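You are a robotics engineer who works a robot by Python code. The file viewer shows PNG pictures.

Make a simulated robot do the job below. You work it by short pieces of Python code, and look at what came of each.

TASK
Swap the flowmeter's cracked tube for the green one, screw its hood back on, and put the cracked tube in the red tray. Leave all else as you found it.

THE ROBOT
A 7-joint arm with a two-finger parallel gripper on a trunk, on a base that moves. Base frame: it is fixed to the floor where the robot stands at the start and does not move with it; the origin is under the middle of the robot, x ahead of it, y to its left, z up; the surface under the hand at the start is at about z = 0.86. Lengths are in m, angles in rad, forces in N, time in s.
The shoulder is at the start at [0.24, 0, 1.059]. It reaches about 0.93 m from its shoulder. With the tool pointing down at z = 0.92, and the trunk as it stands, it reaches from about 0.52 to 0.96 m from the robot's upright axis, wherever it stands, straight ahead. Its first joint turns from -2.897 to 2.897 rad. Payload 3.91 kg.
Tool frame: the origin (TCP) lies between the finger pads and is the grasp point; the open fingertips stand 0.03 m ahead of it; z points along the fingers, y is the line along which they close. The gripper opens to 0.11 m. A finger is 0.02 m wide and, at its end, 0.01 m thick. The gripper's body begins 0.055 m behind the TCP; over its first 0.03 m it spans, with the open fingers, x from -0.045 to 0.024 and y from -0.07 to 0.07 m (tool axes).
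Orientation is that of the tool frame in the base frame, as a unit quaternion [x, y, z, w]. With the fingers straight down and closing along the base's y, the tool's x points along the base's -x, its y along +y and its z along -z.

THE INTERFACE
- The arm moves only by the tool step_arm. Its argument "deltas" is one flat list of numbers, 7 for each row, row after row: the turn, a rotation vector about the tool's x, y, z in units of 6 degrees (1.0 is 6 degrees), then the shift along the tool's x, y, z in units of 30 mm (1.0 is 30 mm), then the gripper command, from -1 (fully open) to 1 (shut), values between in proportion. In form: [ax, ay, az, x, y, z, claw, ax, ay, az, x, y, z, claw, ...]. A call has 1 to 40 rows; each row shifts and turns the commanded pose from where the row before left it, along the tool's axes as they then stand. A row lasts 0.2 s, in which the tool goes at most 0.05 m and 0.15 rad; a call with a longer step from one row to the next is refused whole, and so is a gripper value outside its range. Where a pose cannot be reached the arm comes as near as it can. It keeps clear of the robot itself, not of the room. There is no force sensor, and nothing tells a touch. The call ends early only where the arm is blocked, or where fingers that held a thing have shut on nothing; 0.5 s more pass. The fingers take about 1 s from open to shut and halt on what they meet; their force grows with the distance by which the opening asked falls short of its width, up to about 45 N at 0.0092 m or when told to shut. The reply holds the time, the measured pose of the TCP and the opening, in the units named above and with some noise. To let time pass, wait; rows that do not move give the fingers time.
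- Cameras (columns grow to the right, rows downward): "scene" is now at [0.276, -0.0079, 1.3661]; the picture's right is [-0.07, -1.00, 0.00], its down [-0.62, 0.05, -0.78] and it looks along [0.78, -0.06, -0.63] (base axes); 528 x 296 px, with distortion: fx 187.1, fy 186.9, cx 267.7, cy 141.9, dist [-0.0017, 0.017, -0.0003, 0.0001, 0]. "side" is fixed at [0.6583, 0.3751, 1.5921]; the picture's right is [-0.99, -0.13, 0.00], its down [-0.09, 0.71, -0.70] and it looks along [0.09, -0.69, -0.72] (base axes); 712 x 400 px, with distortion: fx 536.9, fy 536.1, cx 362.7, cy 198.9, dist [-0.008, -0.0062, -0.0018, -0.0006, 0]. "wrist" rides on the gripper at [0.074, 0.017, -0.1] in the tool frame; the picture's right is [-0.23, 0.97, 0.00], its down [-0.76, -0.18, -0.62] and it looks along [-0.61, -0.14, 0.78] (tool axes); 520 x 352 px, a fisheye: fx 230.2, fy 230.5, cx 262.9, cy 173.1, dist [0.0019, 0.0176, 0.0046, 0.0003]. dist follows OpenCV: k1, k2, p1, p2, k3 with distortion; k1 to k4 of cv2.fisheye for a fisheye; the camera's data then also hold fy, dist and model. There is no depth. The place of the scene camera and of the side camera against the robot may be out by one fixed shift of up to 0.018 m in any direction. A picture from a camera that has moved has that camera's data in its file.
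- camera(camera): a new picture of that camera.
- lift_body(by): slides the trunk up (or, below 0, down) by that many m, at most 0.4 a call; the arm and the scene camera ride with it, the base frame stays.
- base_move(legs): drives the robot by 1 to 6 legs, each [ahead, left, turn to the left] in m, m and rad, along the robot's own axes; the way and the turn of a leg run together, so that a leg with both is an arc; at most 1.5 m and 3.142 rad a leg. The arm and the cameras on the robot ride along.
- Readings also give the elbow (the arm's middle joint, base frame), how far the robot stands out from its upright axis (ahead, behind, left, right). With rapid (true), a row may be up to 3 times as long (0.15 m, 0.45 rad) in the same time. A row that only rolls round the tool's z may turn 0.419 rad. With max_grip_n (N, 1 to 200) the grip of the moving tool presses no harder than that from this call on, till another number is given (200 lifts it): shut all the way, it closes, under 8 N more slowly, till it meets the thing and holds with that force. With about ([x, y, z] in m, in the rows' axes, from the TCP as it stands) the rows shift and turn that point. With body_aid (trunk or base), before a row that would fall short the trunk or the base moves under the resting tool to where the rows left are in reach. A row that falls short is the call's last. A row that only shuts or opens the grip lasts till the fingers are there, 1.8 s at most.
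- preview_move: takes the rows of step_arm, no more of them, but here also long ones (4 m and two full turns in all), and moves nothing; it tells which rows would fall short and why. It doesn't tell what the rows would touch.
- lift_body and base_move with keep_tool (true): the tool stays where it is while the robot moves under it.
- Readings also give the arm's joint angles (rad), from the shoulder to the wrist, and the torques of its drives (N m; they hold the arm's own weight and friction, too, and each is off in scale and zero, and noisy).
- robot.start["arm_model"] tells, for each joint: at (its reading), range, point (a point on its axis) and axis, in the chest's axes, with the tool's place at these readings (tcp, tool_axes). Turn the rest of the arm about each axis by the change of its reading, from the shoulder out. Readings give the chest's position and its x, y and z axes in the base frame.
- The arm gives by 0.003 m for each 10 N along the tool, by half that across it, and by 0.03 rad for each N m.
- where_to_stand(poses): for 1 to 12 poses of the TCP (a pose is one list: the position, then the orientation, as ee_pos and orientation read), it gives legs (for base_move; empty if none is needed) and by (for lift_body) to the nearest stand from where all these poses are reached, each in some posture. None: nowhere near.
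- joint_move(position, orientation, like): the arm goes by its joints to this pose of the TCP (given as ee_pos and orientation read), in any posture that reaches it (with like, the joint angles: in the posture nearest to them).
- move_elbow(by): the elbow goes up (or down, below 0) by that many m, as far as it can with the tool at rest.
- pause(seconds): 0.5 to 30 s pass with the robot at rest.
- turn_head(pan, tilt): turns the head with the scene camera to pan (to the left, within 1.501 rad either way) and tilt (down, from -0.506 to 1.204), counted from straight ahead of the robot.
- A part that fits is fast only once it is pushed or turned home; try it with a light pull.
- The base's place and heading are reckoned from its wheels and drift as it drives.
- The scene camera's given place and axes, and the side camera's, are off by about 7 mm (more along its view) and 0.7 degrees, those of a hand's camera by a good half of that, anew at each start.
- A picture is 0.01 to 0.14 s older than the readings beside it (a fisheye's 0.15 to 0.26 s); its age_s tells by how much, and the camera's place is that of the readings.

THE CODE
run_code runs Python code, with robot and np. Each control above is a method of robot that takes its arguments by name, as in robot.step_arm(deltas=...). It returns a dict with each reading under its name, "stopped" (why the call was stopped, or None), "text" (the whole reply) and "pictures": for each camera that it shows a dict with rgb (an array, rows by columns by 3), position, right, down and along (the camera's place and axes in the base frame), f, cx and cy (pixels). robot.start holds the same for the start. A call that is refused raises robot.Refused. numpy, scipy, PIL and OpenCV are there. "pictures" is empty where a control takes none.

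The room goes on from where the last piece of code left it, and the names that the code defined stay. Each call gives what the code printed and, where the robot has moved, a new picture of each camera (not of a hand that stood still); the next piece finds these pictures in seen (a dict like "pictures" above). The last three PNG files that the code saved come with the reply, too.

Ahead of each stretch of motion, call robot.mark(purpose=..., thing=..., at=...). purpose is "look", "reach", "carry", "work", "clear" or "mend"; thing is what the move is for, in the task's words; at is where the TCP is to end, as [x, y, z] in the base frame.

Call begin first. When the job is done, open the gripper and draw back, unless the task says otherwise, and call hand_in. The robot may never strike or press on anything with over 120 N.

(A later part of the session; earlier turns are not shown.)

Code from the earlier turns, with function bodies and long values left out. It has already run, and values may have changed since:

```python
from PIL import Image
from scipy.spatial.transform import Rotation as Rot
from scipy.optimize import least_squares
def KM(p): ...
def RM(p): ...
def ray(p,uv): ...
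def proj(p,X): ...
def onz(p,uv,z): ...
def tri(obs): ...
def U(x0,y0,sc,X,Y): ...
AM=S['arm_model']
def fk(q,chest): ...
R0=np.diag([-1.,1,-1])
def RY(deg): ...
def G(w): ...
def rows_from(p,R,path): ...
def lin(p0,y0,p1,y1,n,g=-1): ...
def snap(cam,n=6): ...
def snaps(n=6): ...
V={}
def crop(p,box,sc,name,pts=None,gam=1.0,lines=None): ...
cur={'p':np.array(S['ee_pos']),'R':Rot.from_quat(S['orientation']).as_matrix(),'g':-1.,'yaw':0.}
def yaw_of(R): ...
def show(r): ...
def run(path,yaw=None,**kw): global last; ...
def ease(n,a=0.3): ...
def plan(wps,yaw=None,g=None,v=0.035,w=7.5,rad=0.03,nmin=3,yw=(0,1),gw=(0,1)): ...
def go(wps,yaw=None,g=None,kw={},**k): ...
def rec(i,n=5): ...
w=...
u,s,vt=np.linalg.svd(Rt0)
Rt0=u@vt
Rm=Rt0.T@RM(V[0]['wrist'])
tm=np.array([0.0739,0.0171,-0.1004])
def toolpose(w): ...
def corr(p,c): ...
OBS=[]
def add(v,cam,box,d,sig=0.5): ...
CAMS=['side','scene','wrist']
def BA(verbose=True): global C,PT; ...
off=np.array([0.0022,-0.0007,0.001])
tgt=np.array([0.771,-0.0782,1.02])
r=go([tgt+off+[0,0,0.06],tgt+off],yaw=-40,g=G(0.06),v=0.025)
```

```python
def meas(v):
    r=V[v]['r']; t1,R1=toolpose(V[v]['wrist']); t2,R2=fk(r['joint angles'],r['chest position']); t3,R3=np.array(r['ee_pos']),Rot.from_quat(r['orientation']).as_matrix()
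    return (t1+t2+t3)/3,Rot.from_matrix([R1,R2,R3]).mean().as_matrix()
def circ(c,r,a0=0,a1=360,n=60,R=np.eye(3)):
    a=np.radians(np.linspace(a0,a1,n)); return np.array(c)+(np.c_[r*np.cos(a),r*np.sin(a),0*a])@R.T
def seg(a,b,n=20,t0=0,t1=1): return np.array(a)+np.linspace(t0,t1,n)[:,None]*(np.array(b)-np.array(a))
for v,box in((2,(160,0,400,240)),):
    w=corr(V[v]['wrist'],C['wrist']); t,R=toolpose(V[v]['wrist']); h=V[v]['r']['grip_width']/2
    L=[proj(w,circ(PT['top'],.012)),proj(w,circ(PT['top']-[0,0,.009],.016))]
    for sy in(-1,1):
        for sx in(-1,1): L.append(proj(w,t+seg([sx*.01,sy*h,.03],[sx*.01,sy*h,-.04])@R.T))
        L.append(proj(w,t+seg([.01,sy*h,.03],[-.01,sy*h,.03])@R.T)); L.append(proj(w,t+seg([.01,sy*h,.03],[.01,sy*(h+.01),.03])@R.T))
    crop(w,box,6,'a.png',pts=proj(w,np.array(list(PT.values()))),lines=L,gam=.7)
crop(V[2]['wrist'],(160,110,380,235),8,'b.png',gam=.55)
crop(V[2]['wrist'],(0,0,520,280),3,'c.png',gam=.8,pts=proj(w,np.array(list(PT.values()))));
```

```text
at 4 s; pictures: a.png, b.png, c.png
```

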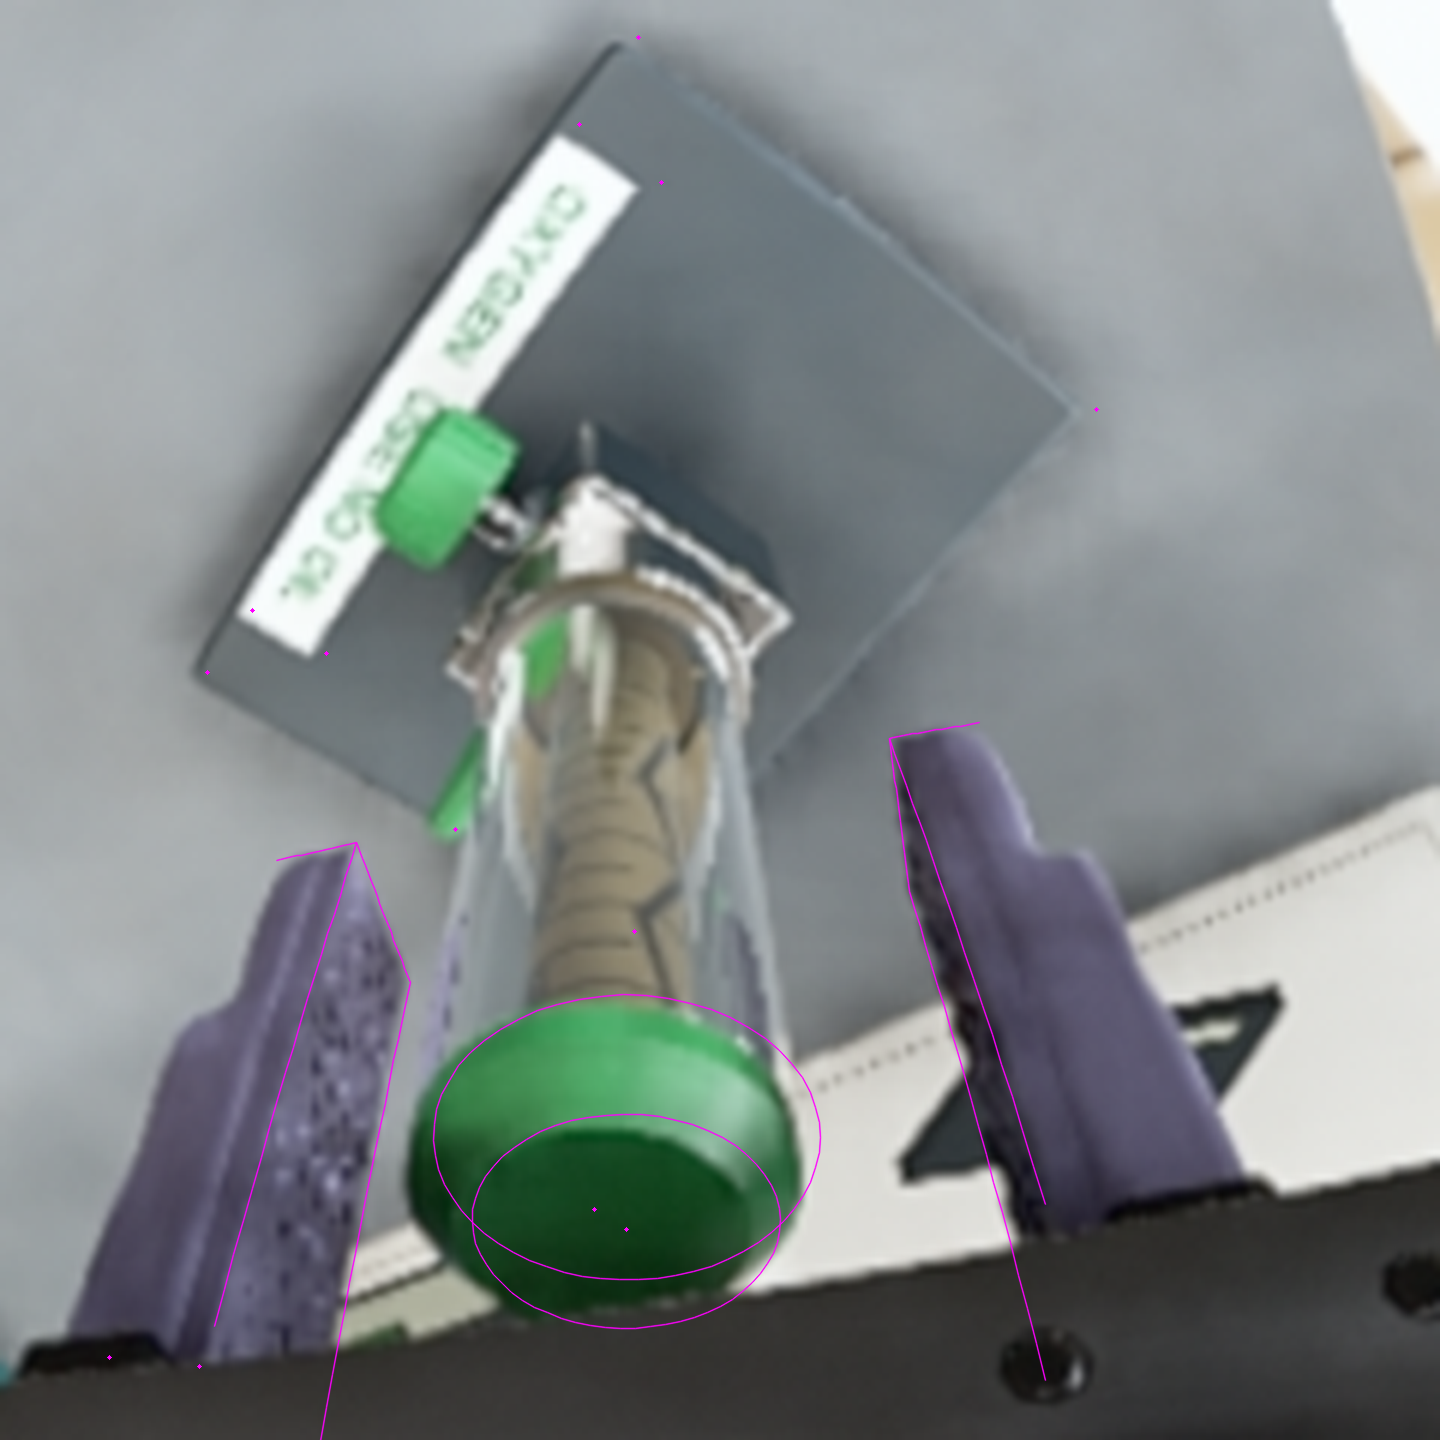

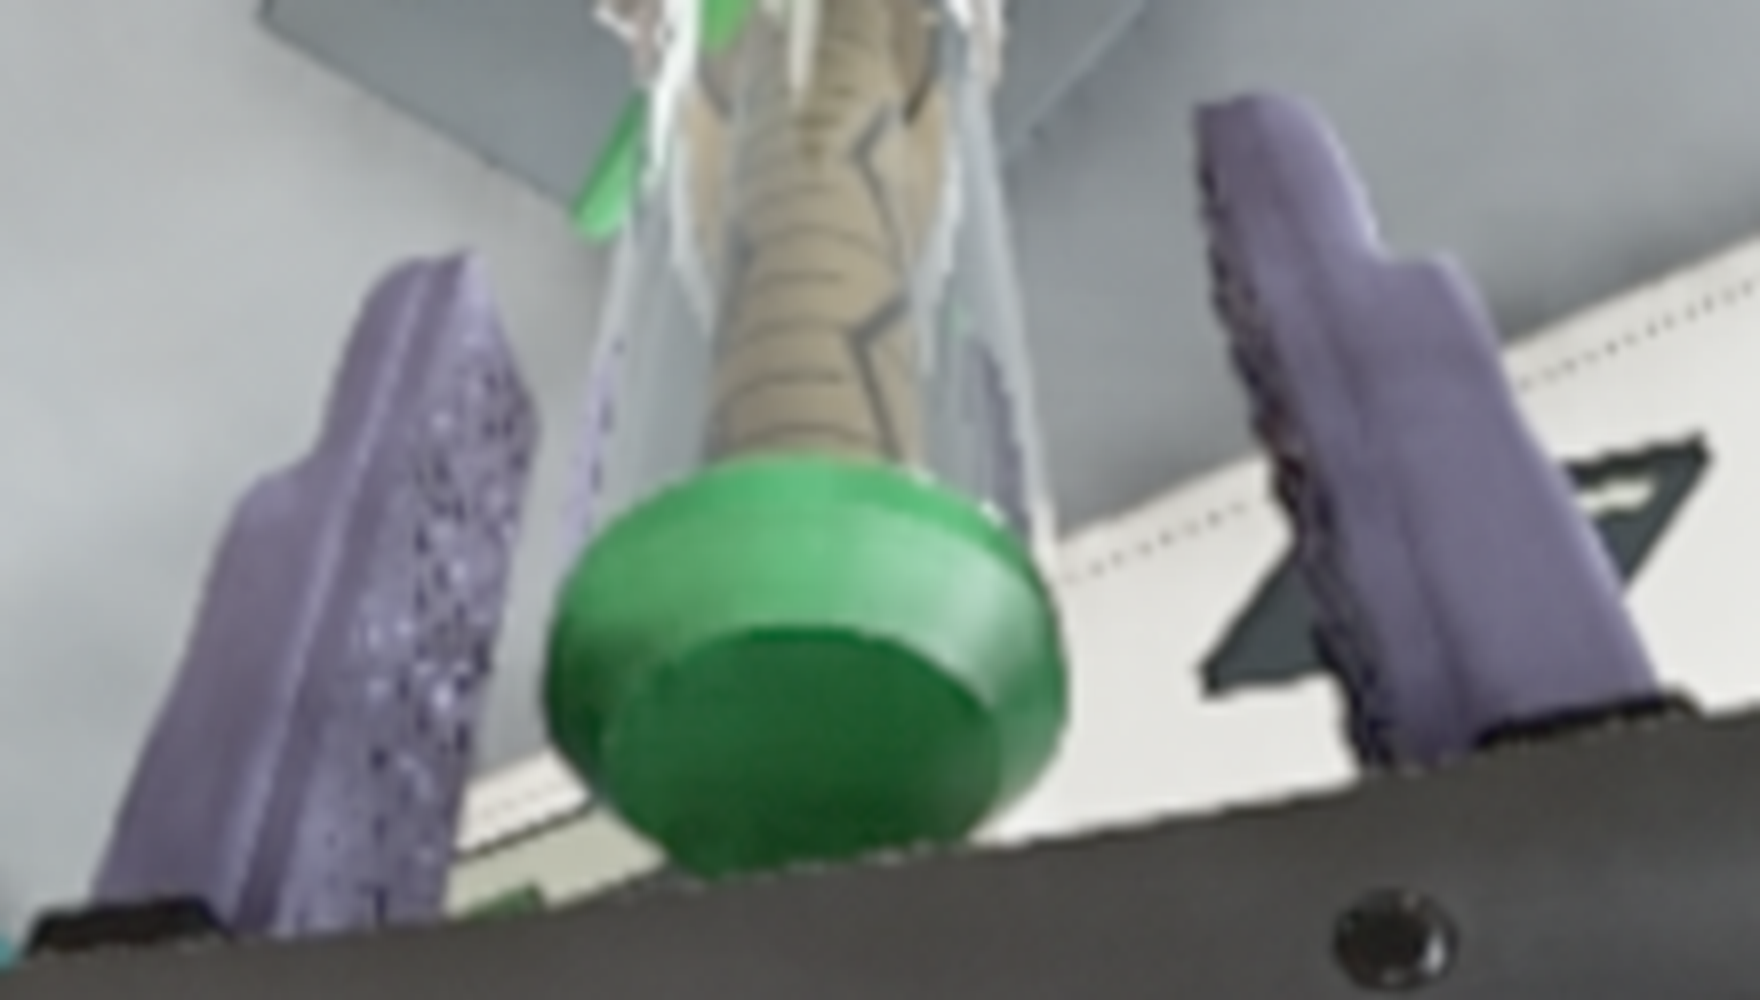

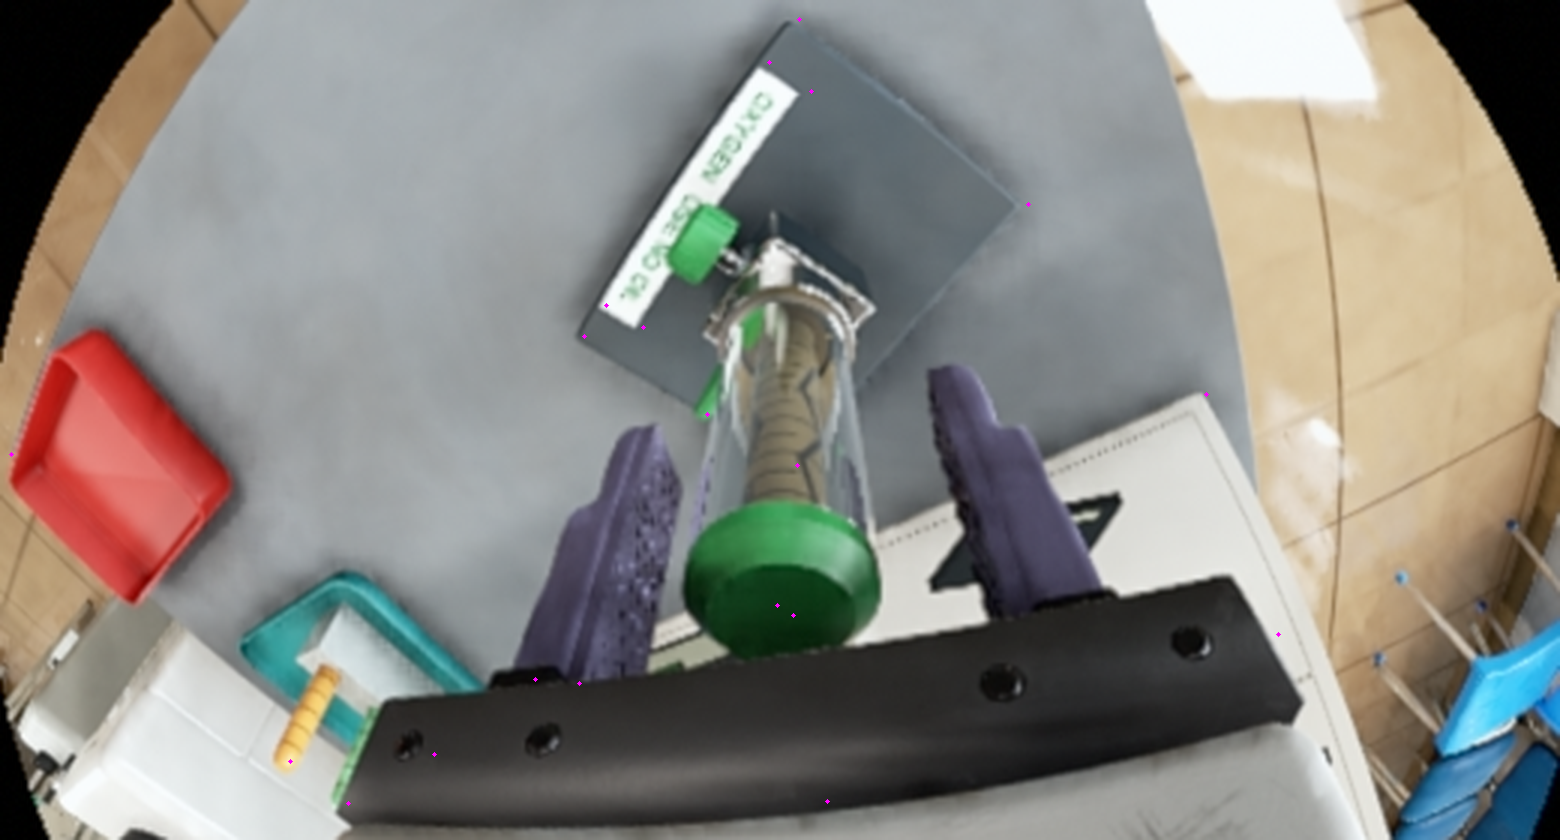

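```python
from scipy.ndimage import map_coordinates, gaussian_filter1d
add(2,'wrist',(160,0,6),{'Lnl':(559,134),'Lfl':(639,188),'Lnr':(238,614),'Lfr':(309,658),'Pnl':(622,46),'Pfl':(1077,412),'Pnr':(195,677),'noz':(440,830)})
add(2,'wrist',(0,0,3),{'Sbl':(1201,393),'otop':(287,759)},0.7)
add(2,'wrist',(160,110,8),{'F-+':(470,247),'F--':(541,420),'F++':(1193,104)},0.8)
add(2,'side',(280,190,7),{'F-+':(516,464)},0.8)
def findedge(p,uv,rng=2.5,minc=3,wt=None,sign=0):
    img=np.asarray(p['rgb'],float); T=np.gradient(uv,axis=0); T/=np.linalg.norm(T,axis=1)[:,None]; N=np.c_[-T[:,1],T[:,0]]
    s=np.arange(-rng-1,rng+1.01,.1); out=[]
    for a,n,t in zip(uv,N,T):
        pr=0
        for k in(-.7,0,.7):
            xy=a+k*t+s[:,None]*n
            pr=pr+np.array([map_coordinates(img[...,c],[xy[:,1],xy[:,0]],order=1,mode='nearest') for c in range(3)])/3
        g=gaussian_filter1d(pr,5,axis=1,order=1)*10
        m=np.linalg.norm(g,axis=0) if wt is None else (np.abs(np.array(wt)@g) if sign==0 else sign*(np.array(wt)@g))
        i=10+np.argmax(m[10:-10])
        if m[i]>minc and 10<i<len(s)-11: out.append(a+s[i]*n)
    return np.array(out)
def sdist(uv,L):
    A,B=L[:-1],L[1:]; d=B-A; l2=(d*d).sum(1)+1e-12
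    t=np.clip(((uv[:,None]-A)*d).sum(2)/l2,0,1); e=uv[:,None]-(A+t[...,None]*d); j=np.argmin((e*e).sum(2),1)
    e=uv-A[j]; return (d[j,0]*e[:,1]-d[j,1]*e[:,0])/np.sqrt(l2[j])
Q={'zt':(.86,.006),'zp':(.868,.05),'rt':(.0115,.01),'rc':(.016,.01),'dz':(.009,.01),'fa':(.01,.0003),'fz':(.03,.0005),'fy':(0,.0003)}
QV={k:v[0] for k,v in Q.items()}; DV={}; CUR=[]
def pose(v,d=None):
    t,R=V[v].setdefault('m',None) or V[v].__setitem__('m',meas(v)) or V[v]['m']
    d=DV.get(v,np.zeros(6)) if d is None else d
    return t+d[:3],Rot.from_rotvec(d[3:]).as_matrix()@R
def wcam(t,R,Cc=None):
    p=dict(V[0]['wrist']); p['position']=t+R@tm; p['right'],p['down'],p['along']=(R@Rm).T
    return corr(p,(Cc or C)['wrist'])
def cam(v,c,Cc=None,d=None):
    if c!='wrist': return corr(V[v][c],(Cc or C)[c])
    p=wcam(*pose(v,d),Cc); p['rgb']=V[v][c]['rgb']; return p
def curve(n,arg,v,Pp,q,tR,N=24):
    if n=='captop': return circ(Pp['top'],q['rt'],*arg,n=N)
    if n=='caplow': return circ(Pp['top']-[0,0,q['dz']],q['rc'],*arg,n=N)
    if n=='line': return seg(Pp[arg[0]],Pp[arg[1]],N,*arg[2:])
    h=V[v]['r']['grip_width']/2+q['fy']+q.get('w%s'%v,0); t,R=tR; a=q['fa']; z=q['fz']; sy=arg[0]
    if n=='far': return t+seg([-a,sy*h,arg[1]],[-a,sy*h,arg[2]],N)@R.T
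    if n=='tip': return t+seg([a*.7,sy*h,z],[-a*.7,sy*h,z],N)@R.T
    if n=='tipn': return t+seg([a,sy*(h+.001),z],[a,sy*(h+.004),z],N)@R.T
def addc(v,c,n,arg,N=16,sig=0.6,**k):
    p=cam(v,c); uv=findedge(p,proj(p,curve(n,arg,v,PT,QV,pose(v),N)),**k)
    if len(uv): CUR.append((v,c,n,arg,uv,sig))
def BA2(show=('top',)):
    global C,PT,QV,DV
    names=sorted({o[2] for o in OBS if o[2][0]!='F'}); vs=sorted({o[0] for o in OBS}|{o[0] for o in CUR})
    for v in vs: Q.setdefault('w%s'%v,(0,.00015))
    qs=list(Q)
    for n in names:
        if n not in PT:
            ob=[(cam(o[0],o[1]),o[3]) for o in OBS if o[2]==n]; PT[n]=tri(ob)[0] if len(ob)>1 else onz(*ob[0],0.86)
    x0=np.r_[np.ravel([C[c] for c in CAMS]),np.ravel([PT[n] for n in names]),np.ravel([DV.get(v,np.zeros(6)) for v in vs]),[QV.get(k,Q[k][0]) for k in qs]]
    i1=18+3*len(names); i2=i1+6*len(vs)
    def res(x,out=False):
        Cc={c:x[6*i:6*i+6] for i,c in enumerate(CAMS)}; Pp=dict(zip(names,x[18:i1].reshape(-1,3))); D=dict(zip(vs,x[i1:i2].reshape(-1,6))); q=dict(zip(qs,x[i2:])); r=[]
        TR={v:pose(v,D[v]) for v in vs}; cache={}
        def gc(v,c):
            if (v,c) not in cache: cache[v,c]=cam(v,c,Cc,D[v])
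            return cache[v,c]
        grp={}
        for v,c,n,uv,s in OBS:
            if n[0]=='F':
                t,R=TR[v]; sg=lambda ch:1 if ch=='+' else -1
                X=t+R@np.array([(q['fa']-.0002)*sg(n[2]),sg(n[1])*(V[v]['r']['grip_width']/2+q['fy']+q['w%s'%v]),q['fz']])
            else: X=Pp[n]
            grp.setdefault((v,c),[]).append((X,uv,s,n))
        for (v,c),l in grp.items():
            e=np.atleast_2d(proj(gc(v,c),[a[0] for a in l]))-np.array([a[1] for a in l]); r+=list((e/np.array([a[2] for a in l])[:,None]).ravel())
            if out:
                for a,ee in zip(l,e):
                    if np.abs(ee).max()>1.0: print(v,c,a[3],ee.round(1))
        for v,c,n,arg,uv,s in CUR:
            e=sdist(uv,proj(gc(v,c),curve(n,arg,v,Pp,q,TR[v],40))); r+=list(e/s)
            if out and np.abs(e).mean()>.35: print(v,c,n,arg,len(e),'mean %.2f sd %.2f'%(e.mean(),e.std()))
        for c,(sp,sr) in zip(CAMS,[(.012,.012),(.012,.012),(.004,.007)]): r+=list(Cc[c][:3]/sp)+list(Cc[c][3:]/sr)
        for v in vs: r+=list(D[v][:3]/.0004)+list(D[v][3:]/.0012)
        for n in names:
            if n[0]=='T': r.append((Pp[n][2]-q['zt'])/.0003)
            if n[0] in'PL': r.append((Pp[n][2]-q['zp'])/.0003)
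        r+=[(q[k]-Q[k][0])/Q[k][1] for k in qs]
        if out: return Cc,Pp,q,D
        return np.array(r)
    s=least_squares(res,x0,loss='soft_l1',x_scale=0.001,max_nfev=15); C,Pn,QV,DV=res(s.x,True); PT.update(Pn)
    sg=np.sqrt(np.diag(np.linalg.pinv(s.jac.T@s.jac)))
    print(C,'cost',s.cost,'\nsig wrist',sg[12:18],'\n',{k:round(float(v),4) for k,v in QV.items()})
    for v in vs: print('dv',v,(DV[v]*1e3).round(1),pose(v)[0])
    for i,n in enumerate(names):
        if n in show: print(n,PT[n],sg[18+3*i:21+3*i])
BA2()
gw=[-.5,1,-.5]
for it in range(2):
    CUR=[]
    addc(1,'wrist','captop',(20,250)); addc(2,'wrist','captop',(40,200)); addc(1,'wrist','caplow',(70,205),wt=gw); addc(2,'wrist','caplow',(75,190),wt=gw)
    addc(0,'side','caplow',(30,180),wt=gw,N=10)
    for v in(0,1,2):
        addc(v,'wrist','far',(-1,.025,-.02),N=12); addc(v,'wrist','far',(1,.025,-.005 if v else -.02),N=8); addc(v,'wrist','tip',(-1,),N=6); addc(v,'wrist','tip',(1,),N=6)
        addc(v,'wrist','tipn',(-1,),N=3); addc(v,'wrist','tipn',(1,),N=3)
    BA2(('top','gtop','Pnl','Pnr','Pfl','Pfr'))
t,R=pose(2); print('top in tool',R.T@(PT['top']-t), 'axis at TCP height',R.T@(np.r_[PT['top'][:2],t[2]]-t))
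for v,box,nm in((2,(160,110,380,235),'a.png'),(1,(160,110,380,235),'b.png')):
    crop(V[v]['wrist'],box,7,nm,pts=np.vstack([c[4] for c in CUR if c[0]==v and c[1]=='wrist']),lines=[proj(cam(v,'wrist'),curve(c[2],c[3],v,PT,QV,pose(v))) for c in CUR if c[0]==v and c[1]=='wrist'],gam=.7)
```

```text
0 side Pfl [ 0.4 -1.6]
0 scene F-- [ 0.  -1.5]
{'side': array([-0.0115, -0.0029,  0.0092, -0.0003, -0.0039, -0.0063]), 'scene': array([ 0.0033, -0.0119,  0.0127,  0.0049, -0.0047, -0.0148]), 'wrist': array([-0.0008, -0.0017, -0.0062,  0.0017, -0.0047, -0.0088])} cost 36.82805057930757 
sig wrist [0.0006 0.0006 0.0015 0.0031 0.0029 0.0035] 
 {'zt': 0.8592, 'zp': 0.8695, 'rt': 0.0115, 'rc': 0.016, 'dz': 0.009, 'fa': 0.0097, 'fz': 0.03, 'fy': 0.0005, 'w0': 0.0, 'w1': 0.0, 'w2': 0.0}
dv 0 [-0.   0.  -0.1  0.3  0.2 -0.4] [ 0.5353 -0.1473  1.2099]
dv 1 [-0.5 -0.5  0.1 -0.9  0.9  0.5] [ 0.7472 -0.0798  1.1039]
dv 2 [ 0.9  0.4  0.1  0.4 -0.6 -0.1] [ 0.7739 -0.0782  1.0211]
top [ 0.7699 -0.0782  1.0507] [0.0012 0.0012 0.0022]
0 side Pfl [ 0.4 -1.5]
0 side F-- [ 1.1 -0.5]
0 scene F-- [ 0.1 -1.4]
0 wrist F+- [-0.1 -1.1]
0 wrist far (-1, 0.025, -0.02) 11 mean 0.44 sd 0.90
0 wrist tip (1,) 6 mean 0.32 sd 0.79
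1 wrist far (-1, 0.025, -0.02) 11 mean -0.18 sd 0.63
1 wrist far (1, 0.025, -0.005) 6 mean 0.10 sd 0.50
2 wrist far (1, 0.025, -0.005) 7 mean -0.06 sd 0.39
{'side': array([-0.0116, -0.0045,  0.0095, -0.0025, -0.0038, -0.0053]), 'scene': array([ 0.0042, -0.0119,  0.0126,  0.0058, -0.0067, -0.0127]), 'wrist': array([-0.0014, -0.0017, -0.0066,  0.0014, -0.0016, -0.0065])} cost 66.56829350565769 
sig wrist [0.0004 0.0005 0.0011 0.0027 0.0023 0.0015] 
 {'zt': 0.8606, 'zp': 0.8704, 'rt': 0.0119, 'rc': 0.0161, 'dz': 0.0094, 'fa': 0.0096, 'fz': 0.03, 'fy': 0.0005, 'w0': 0.0, 'w1': 0.0, 'w2': 0.0}
dv 0 [-0.  -0.  -0.2  0.   0.2 -0.6] [ 0.5353 -0.1473  1.2099]
dv 1 [-0.7 -0.4  0.1 -0.9  1.7  0.5] [ 0.7471 -0.0797  1.1039]
dv 2 [ 0.7  0.6  0.1  0.5 -0.7 -0.1] [ 0.7738 -0.078   1.0211]
Pfl [ 0.8227 -0.0047  0.8703] [0.0013 0.001  0.0017]
Pfr [ 0.8263 -0.1526  0.8704] [0.0015 0.0013 0.0017]
Pnl [ 0.7161 -0.0059  0.8703] [0.001  0.0009 0.0017]
Pnr [ 0.7184 -0.1539  0.8704] [0.001  0.0011 0.0017]
gtop [ 0.7148 -0.4518  0.9689] [0.0017 0.0032 0.0029]
top [ 0.7703 -0.0781  1.0509] [0.001  0.0008 0.0013]
0 side Pfl [ 0.4 -1.5]
0 side F-- [ 1.1 -0.5]
0 scene F-- [ 0.1 -1.4]
0 wrist F+- [-0.1 -1.1]
0 wrist far (-1, 0.025, -0.02) 11 mean 0.44 sd 0.89
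0 wrist tip (1,) 6 mean 0.35 sd 0.79
1 wrist far (-1, 0.025, -0.02) 11 mean -0.20 sd 0.64
1 wrist far (1, 0.025, -0.005) 6 mean 0.05 sd 0.47
2 wrist far (1, 0.025, -0.005) 8 mean 0.22 sd 0.88
{'side': array([-0.0116, -0.0043,  0.0095, -0.0021, -0.0038, -0.0055]), 'scene': array([ 0.0041, -0.0118,  0.0126,  0.0058, -0.0067, -0.013 ]), 'wrist': array([-0.0013, -0.0017, -0.0066,  0.0014, -0.0017, -0.0068])} cost 69.46804594662458 
sig wrist [0.0004 0.0005 0.0011 0.0027 0.0023 0.0015] 
 {'zt': 0.8605, 'zp': 0.8704, 'rt': 0.0119, 'rc': 0.0161, 'dz': 0.0094, 'fa': 0.0096, 'fz': 0.03, 'fy': 0.0005, 'w0': 0.0, 'w1': 0.0, 'w2': 0.0}
dv 0 [-0.  -0.  -0.2  0.   0.2 -0.6] [ 0.5353 -0.1473  1.2099]
dv 1 [-0.6 -0.4  0.1 -0.9  1.7  0.5] [ 0.7471 -0.0797  1.1039]
dv 2 [ 0.7  0.5  0.1  0.5 -0.7 -0.1] [ 0.7737 -0.078   1.0211]
Pfl [ 0.8227 -0.0047  0.8703] [0.0013 0.001  0.0017]
Pfr [ 0.8263 -0.1527  0.8703] [0.0015 0.0013 0.0017]
Pnl [ 0.7161 -0.006   0.8703] [0.001  0.0009 0.0017]
Pnr [ 0.7184 -0.154   0.8704] [0.001  0.001  0.0017]
gtop [ 0.7149 -0.4518  0.9689] [0.0017 0.0032 0.0029]
top [ 0.7703 -0.0781  1.0509] [0.0009 0.0008 0.0013]
top in tool [ 0.0026 -0.0024 -0.0298] axis at TCP height [ 0.0026 -0.0023  0.    ]
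at 4 s; pictures: a.png, b.png
```

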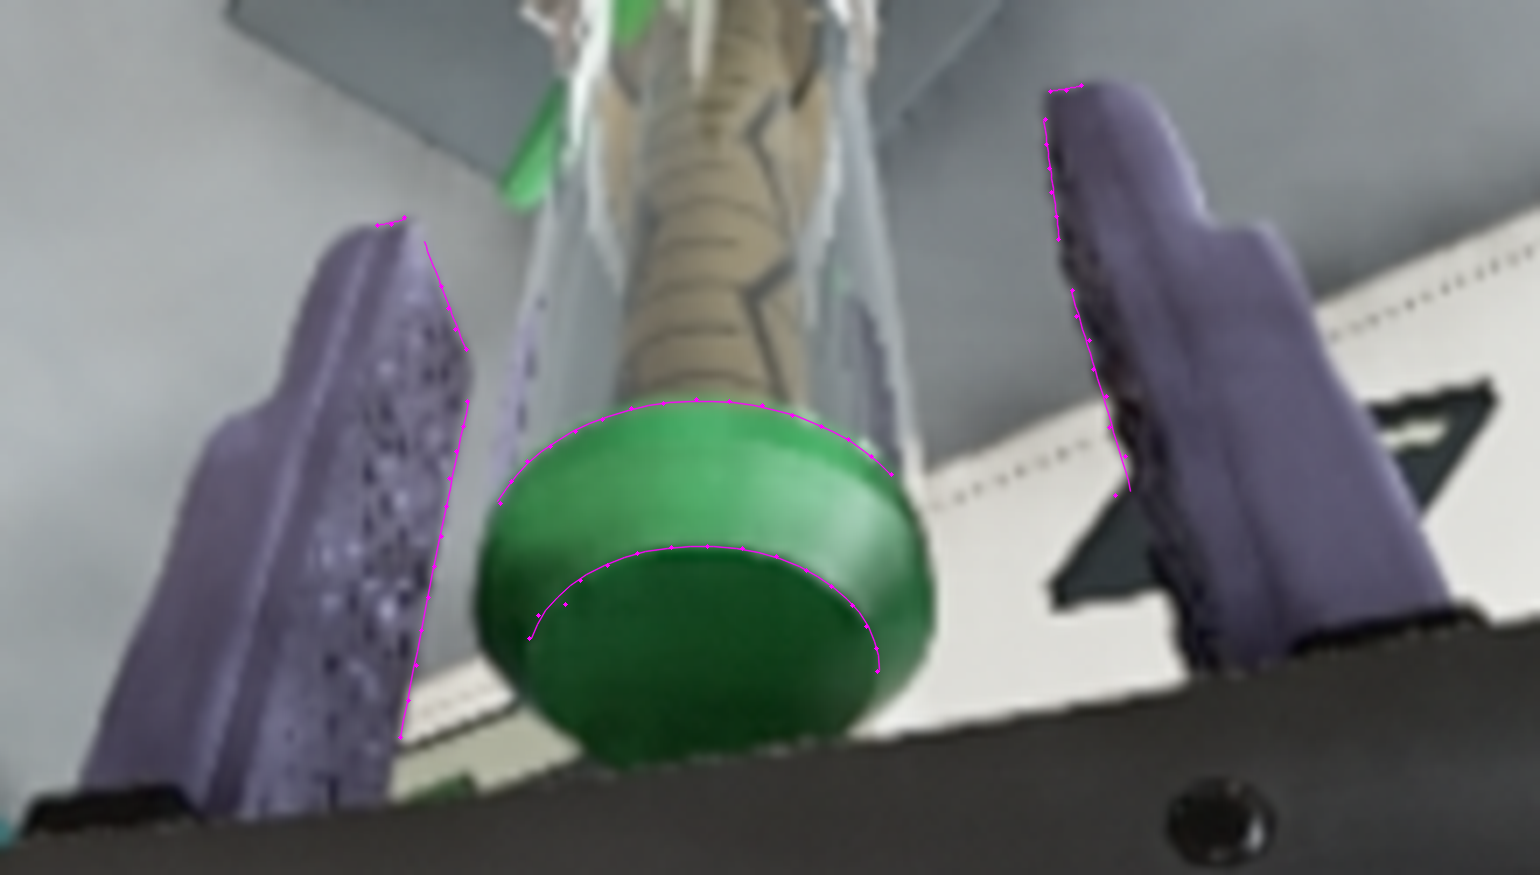

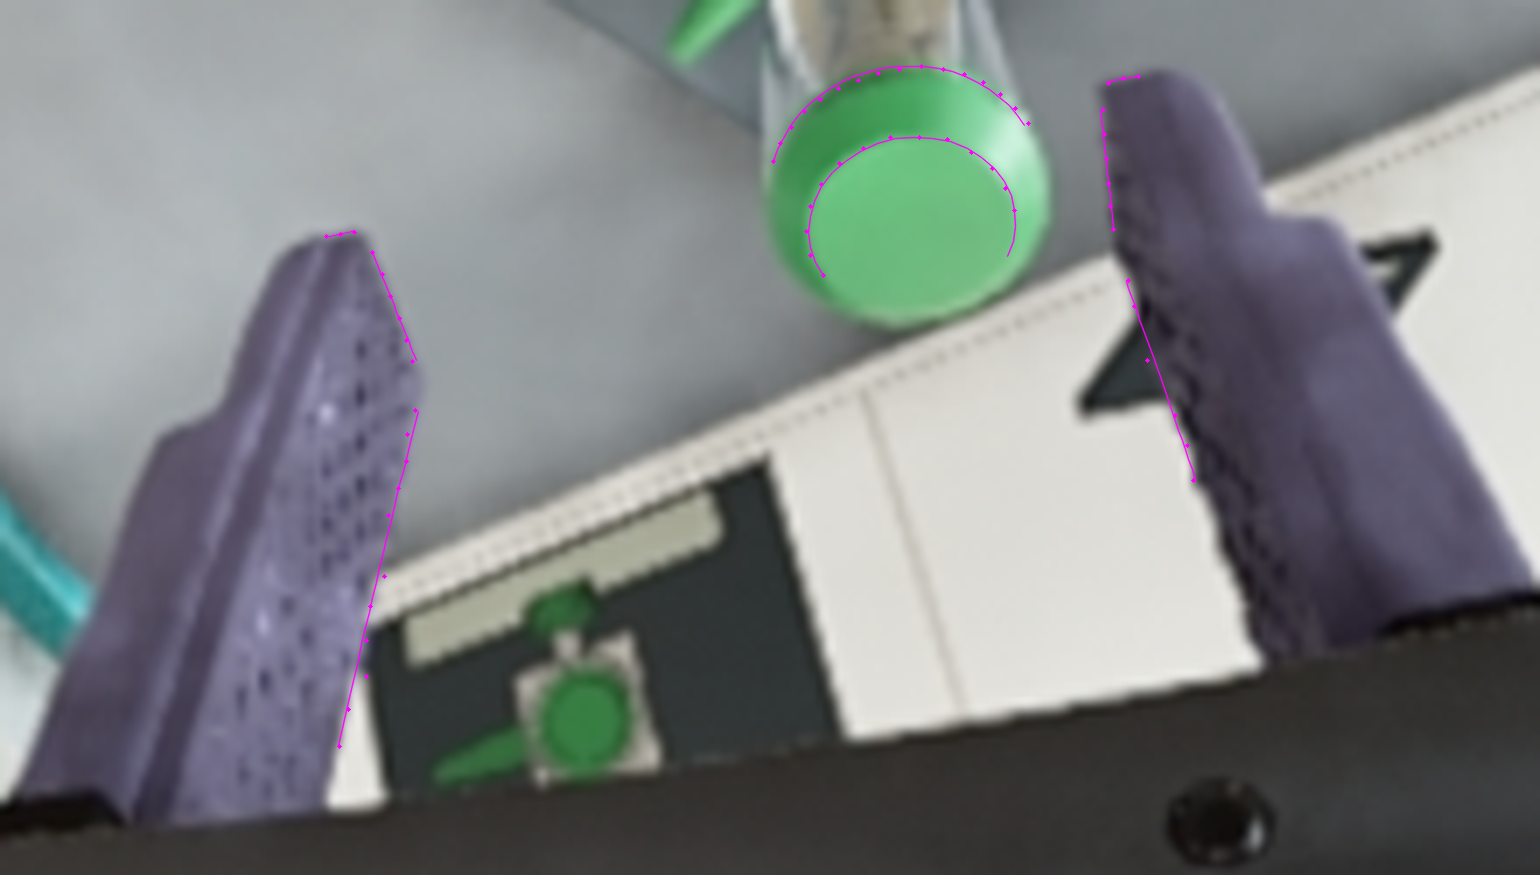

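```python
def capfit(w,t0,a0=None,verbose=True):
    # cap centre in the tool frame from a wrist picture (tool upright)
    p=wcam(np.zeros(3),R0); p['rgb']=w['rgb']; x=R0@np.array(t0,float)
    cs=lambda x:[circ(x,QV['rt'],80,240,24),circ(x-[0,0,QV['dz']],QV['rc'],110,232,24)]
    for rng in(5,2.5,2):
        E=[findedge(p,proj(p,c),rng=rng,wt=k) for c,k in zip(cs(x),(None,gw))]
        s=least_squares(lambda y:np.r_[np.concatenate([sdist(e,proj(p,c)) for e,c in zip(E,cs(y))])/.5,(y[2]+t0[2])/.0004],x,loss='soft_l1',x_scale=.001); x=s.x
    if verbose: print('cap in tool mm',(R0@x*1e3).round(2),'rms',np.sqrt(np.mean(s.fun**2)).round(2))
    return R0@x
robot.mark(purpose='reach',thing="flowmeter's hood",at=[0.7703,-0.0781,1.021])
p1=cur['p']+[-0.0032,-0.0001,0]
r=run([((cur['p']+p1)/2,cur['R'],G(0.05)),(p1,cur['R'],G(0.04)),(p1,cur['R'],G(0.04))])
rec(3); print(meas(3)[0]); capfit(V[3]['wrist'],[0,0,-0.0298]);
```

```text
t 5.2 stop None pos [0.7691, -0.0771, 1.0208] err mm [-0.9  1.9 -0.2] yaw -39.99 zaxis [-0.0014 -0.0038 -1.    ] w 0.04
  q [-0.66, 1.784, 1.354, 1.564, 1.351, 1.782, 2.889] tau [0.76, 16.53, -8.0, -0.88, 0.05, 0.13, -0.09] chest [0.1395, 0.0001, 1.0592] base [-0.0017, 0.0011, -0.003]
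[ 0.7693 -0.0779  1.0212]
cap in tool mm [ -0.01  -0.19 -30.45] rms 0.91
at 5 s; pictures: scene, wrist, side
```

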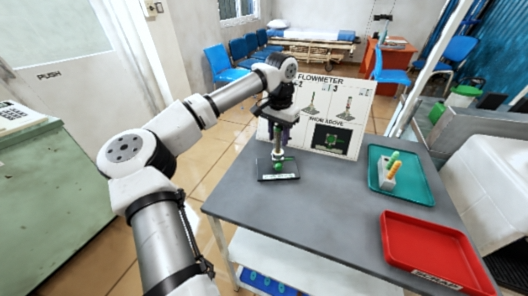

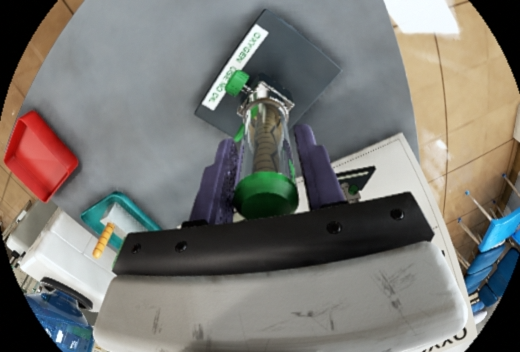

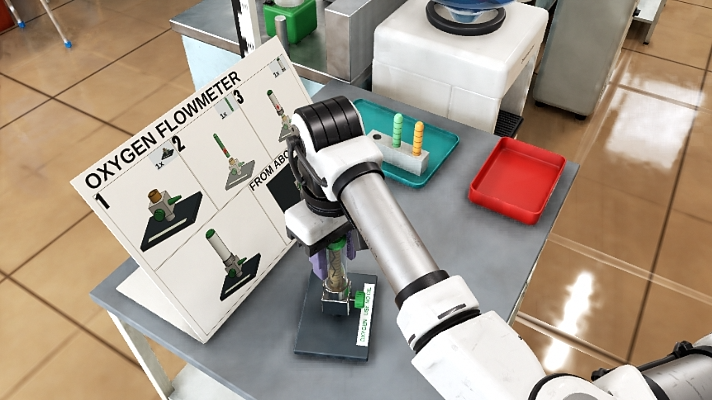

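```python
robot.mark(purpose='work',thing="flowmeter's hood",at=list(cur['p']))
HP=cur['p'].copy()
r=run([(cur['p'],cur['R'],1.0)],max_grip_n=30)
rec(4); capfit(V[4]['wrist'],[0,0,-0.030])
r=go([cur['p']+[0,0,0.0001]],yaw=-20,w=7)
rec(5); capfit(V[5]['wrist'],[0,0,-0.030])
def pair(ps,box,sc,name,**k): Image.fromarray(np.hstack([crop(p,box,sc,None,**k) for p in ps])).save(name)
pair([V[4]['side'],V[5]['side']],(280,220,400,370),6,'a.png',gam=.8)
pair([V[4]['wrist'],V[5]['wrist']],(180,0,370,230),4,'b.png',gam=.8)
```

```text
t 6.3 stop None pos [0.769, -0.0774, 1.0208] err mm [-1.   1.6 -0.2] yaw -39.99 zaxis [ 0.0012 -0.0026 -1.    ] w 0.0321
  q [-0.66, 1.784, 1.354, 1.566, 1.351, 1.78, 2.889] tau [0.43, 17.38, -8.08, -0.79, 0.23, 0.12, -0.18] chest [0.1395, 0.0001, 1.0592] base [-0.0017, 0.0011, -0.003]
cap in tool mm [ -0.07   0.23 -30.34] rms 0.66
t 7.8 stop None pos [0.769, -0.0774, 1.0209] err mm [-1.   1.6 -0.2] yaw -20.28 zaxis [-0.0007 -0.0039 -1.    ] w 0.0321
  q [-0.663, 1.805, 1.375, 1.564, 1.333, 1.761, 2.548] tau [0.82, 17.14, -7.74, -2.13, 0.46, -0.24, -0.33] chest [0.1392, 0.0001, 1.0592] base [-0.0018, 0.0011, -0.003]
cap in tool mm [ -0.22   0.22 -30.19] rms 0.73
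at 8 s; pictures: scene, wrist, side, a.png, b.png
```

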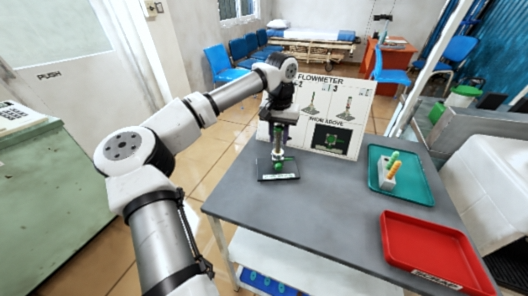

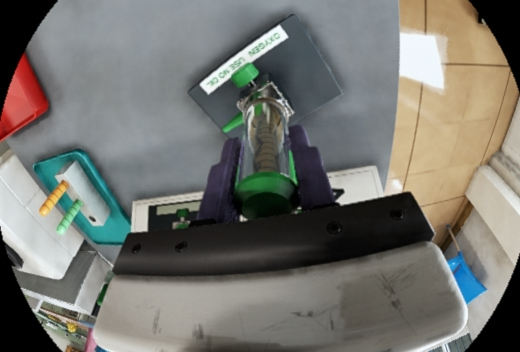

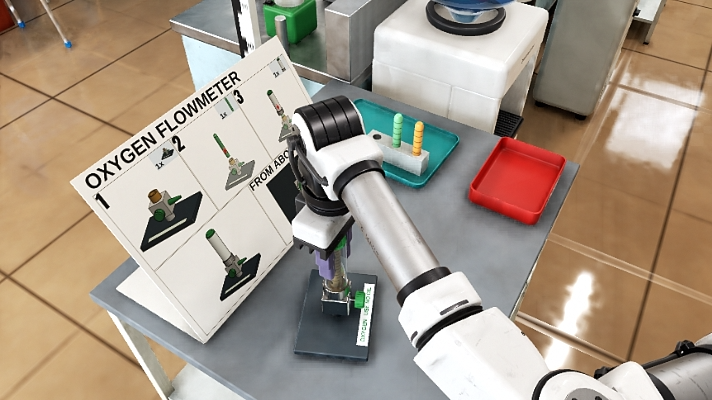

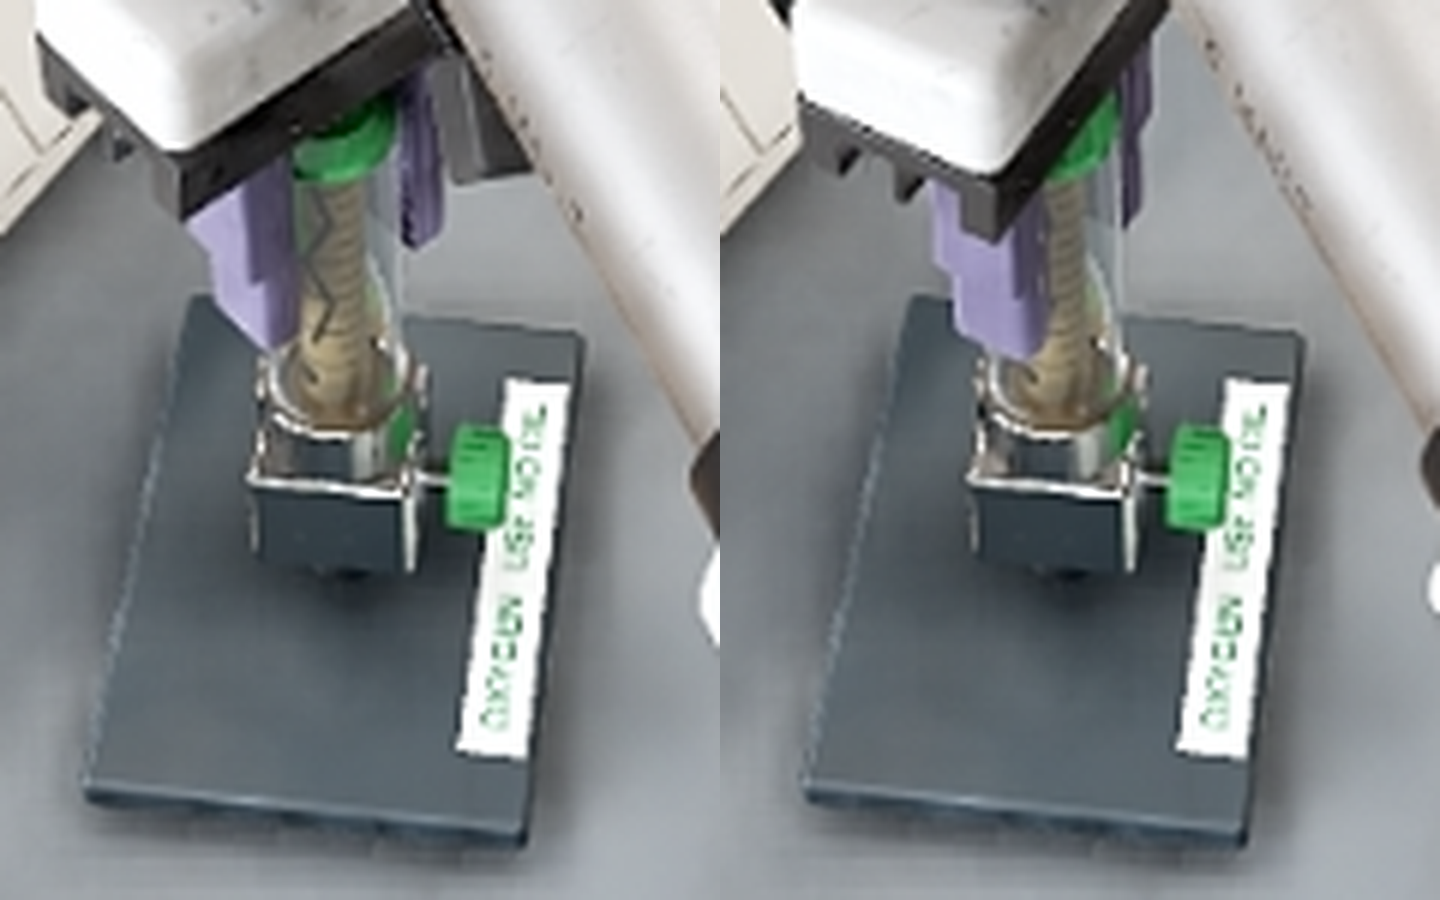

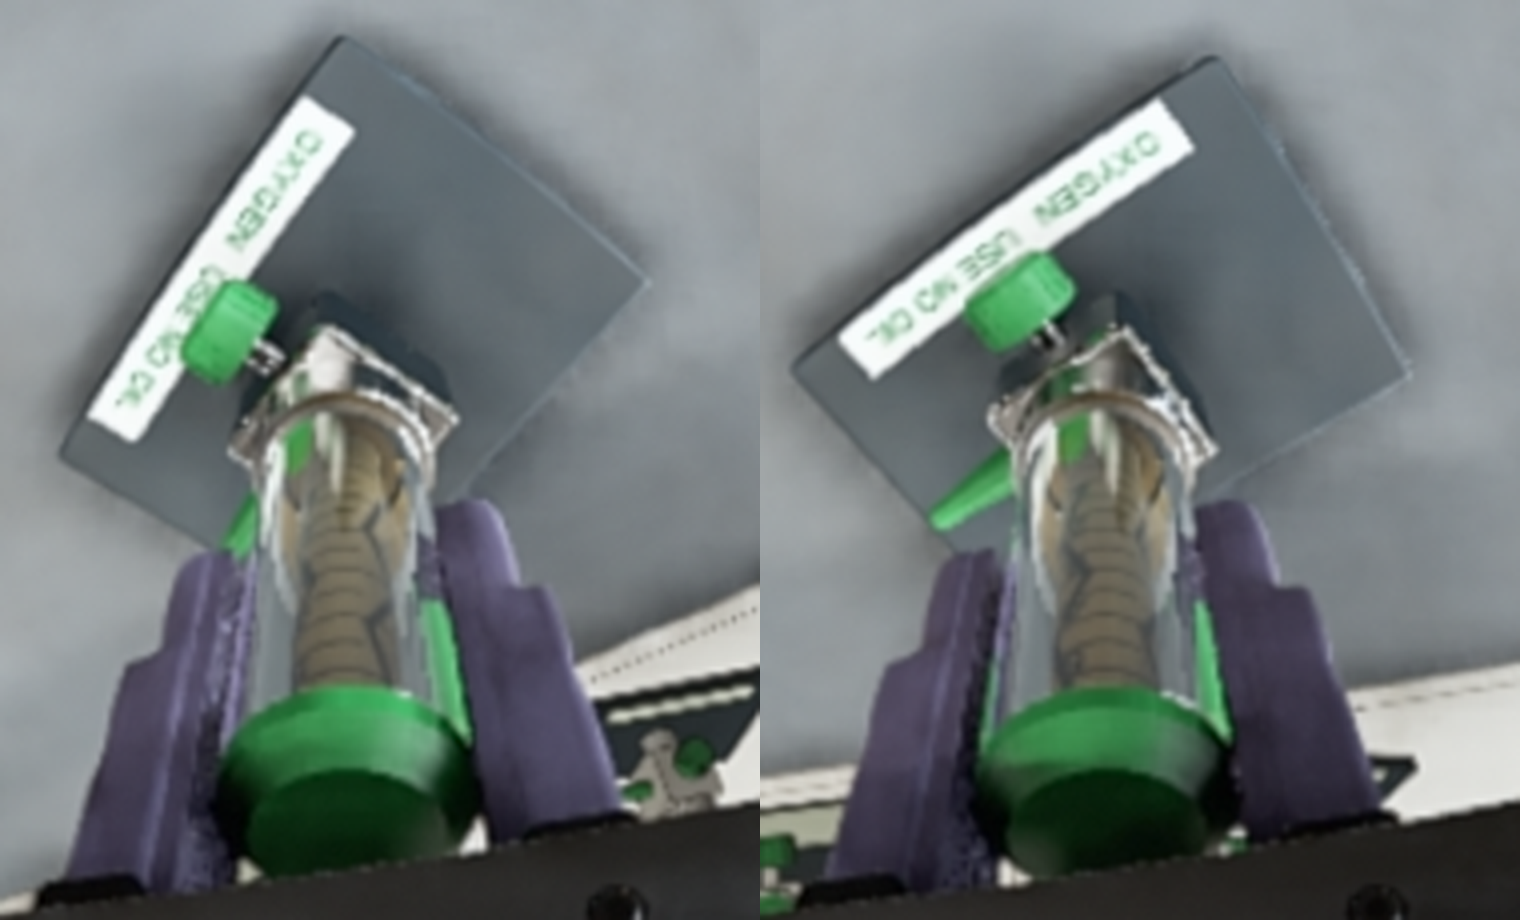

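```python
robot.mark(purpose='work',thing="flowmeter's hood",at=list(cur['p']+[0,0,0.0015]))
try:
    r=go([cur['p']+[0,0,0.0015]],yaw=150,w=15)
except robot.Refused as e:
    print(e); r=go([cur['p']+[0,0,0.0015]],yaw=150,w=8)
rec(6); capfit(V[6]['wrist'],[0,0,-0.030]); print(meas(4)[0],meas(5)[0],meas(6)[0])
pair([V[4]['side'],V[6]['side']],(300,250,380,340),10,'a.png',gam=.8)
pair([V[4]['wrist'],V[6]['wrist']],(180,0,370,230),4,'b.png',gam=.8)
```

```text
t 10.8 stop None pos [0.7694, -0.0792, 1.0223] err mm [-0.6 -0.2 -0.3] yaw 150.09 zaxis [ 0.0005  0.0019 -1.    ] w 0.0321
  q [-0.681, 1.962, 1.529, 1.566, 1.182, 1.614, -0.377] tau [2.04, 17.0, -9.34, -2.78, 0.15, -1.25, -0.11] chest [0.1395, -0.0003, 1.0599] base [-0.0017, 0.0011, -0.003]
cap in tool mm [ -0.05   0.25 -30.34] rms 0.65
[ 0.7691 -0.0783  1.0211] [ 0.769  -0.0781  1.0215] [ 0.7685 -0.0785  1.0221]
at 11 s; pictures: scene, wrist, side, a.png, b.png
```

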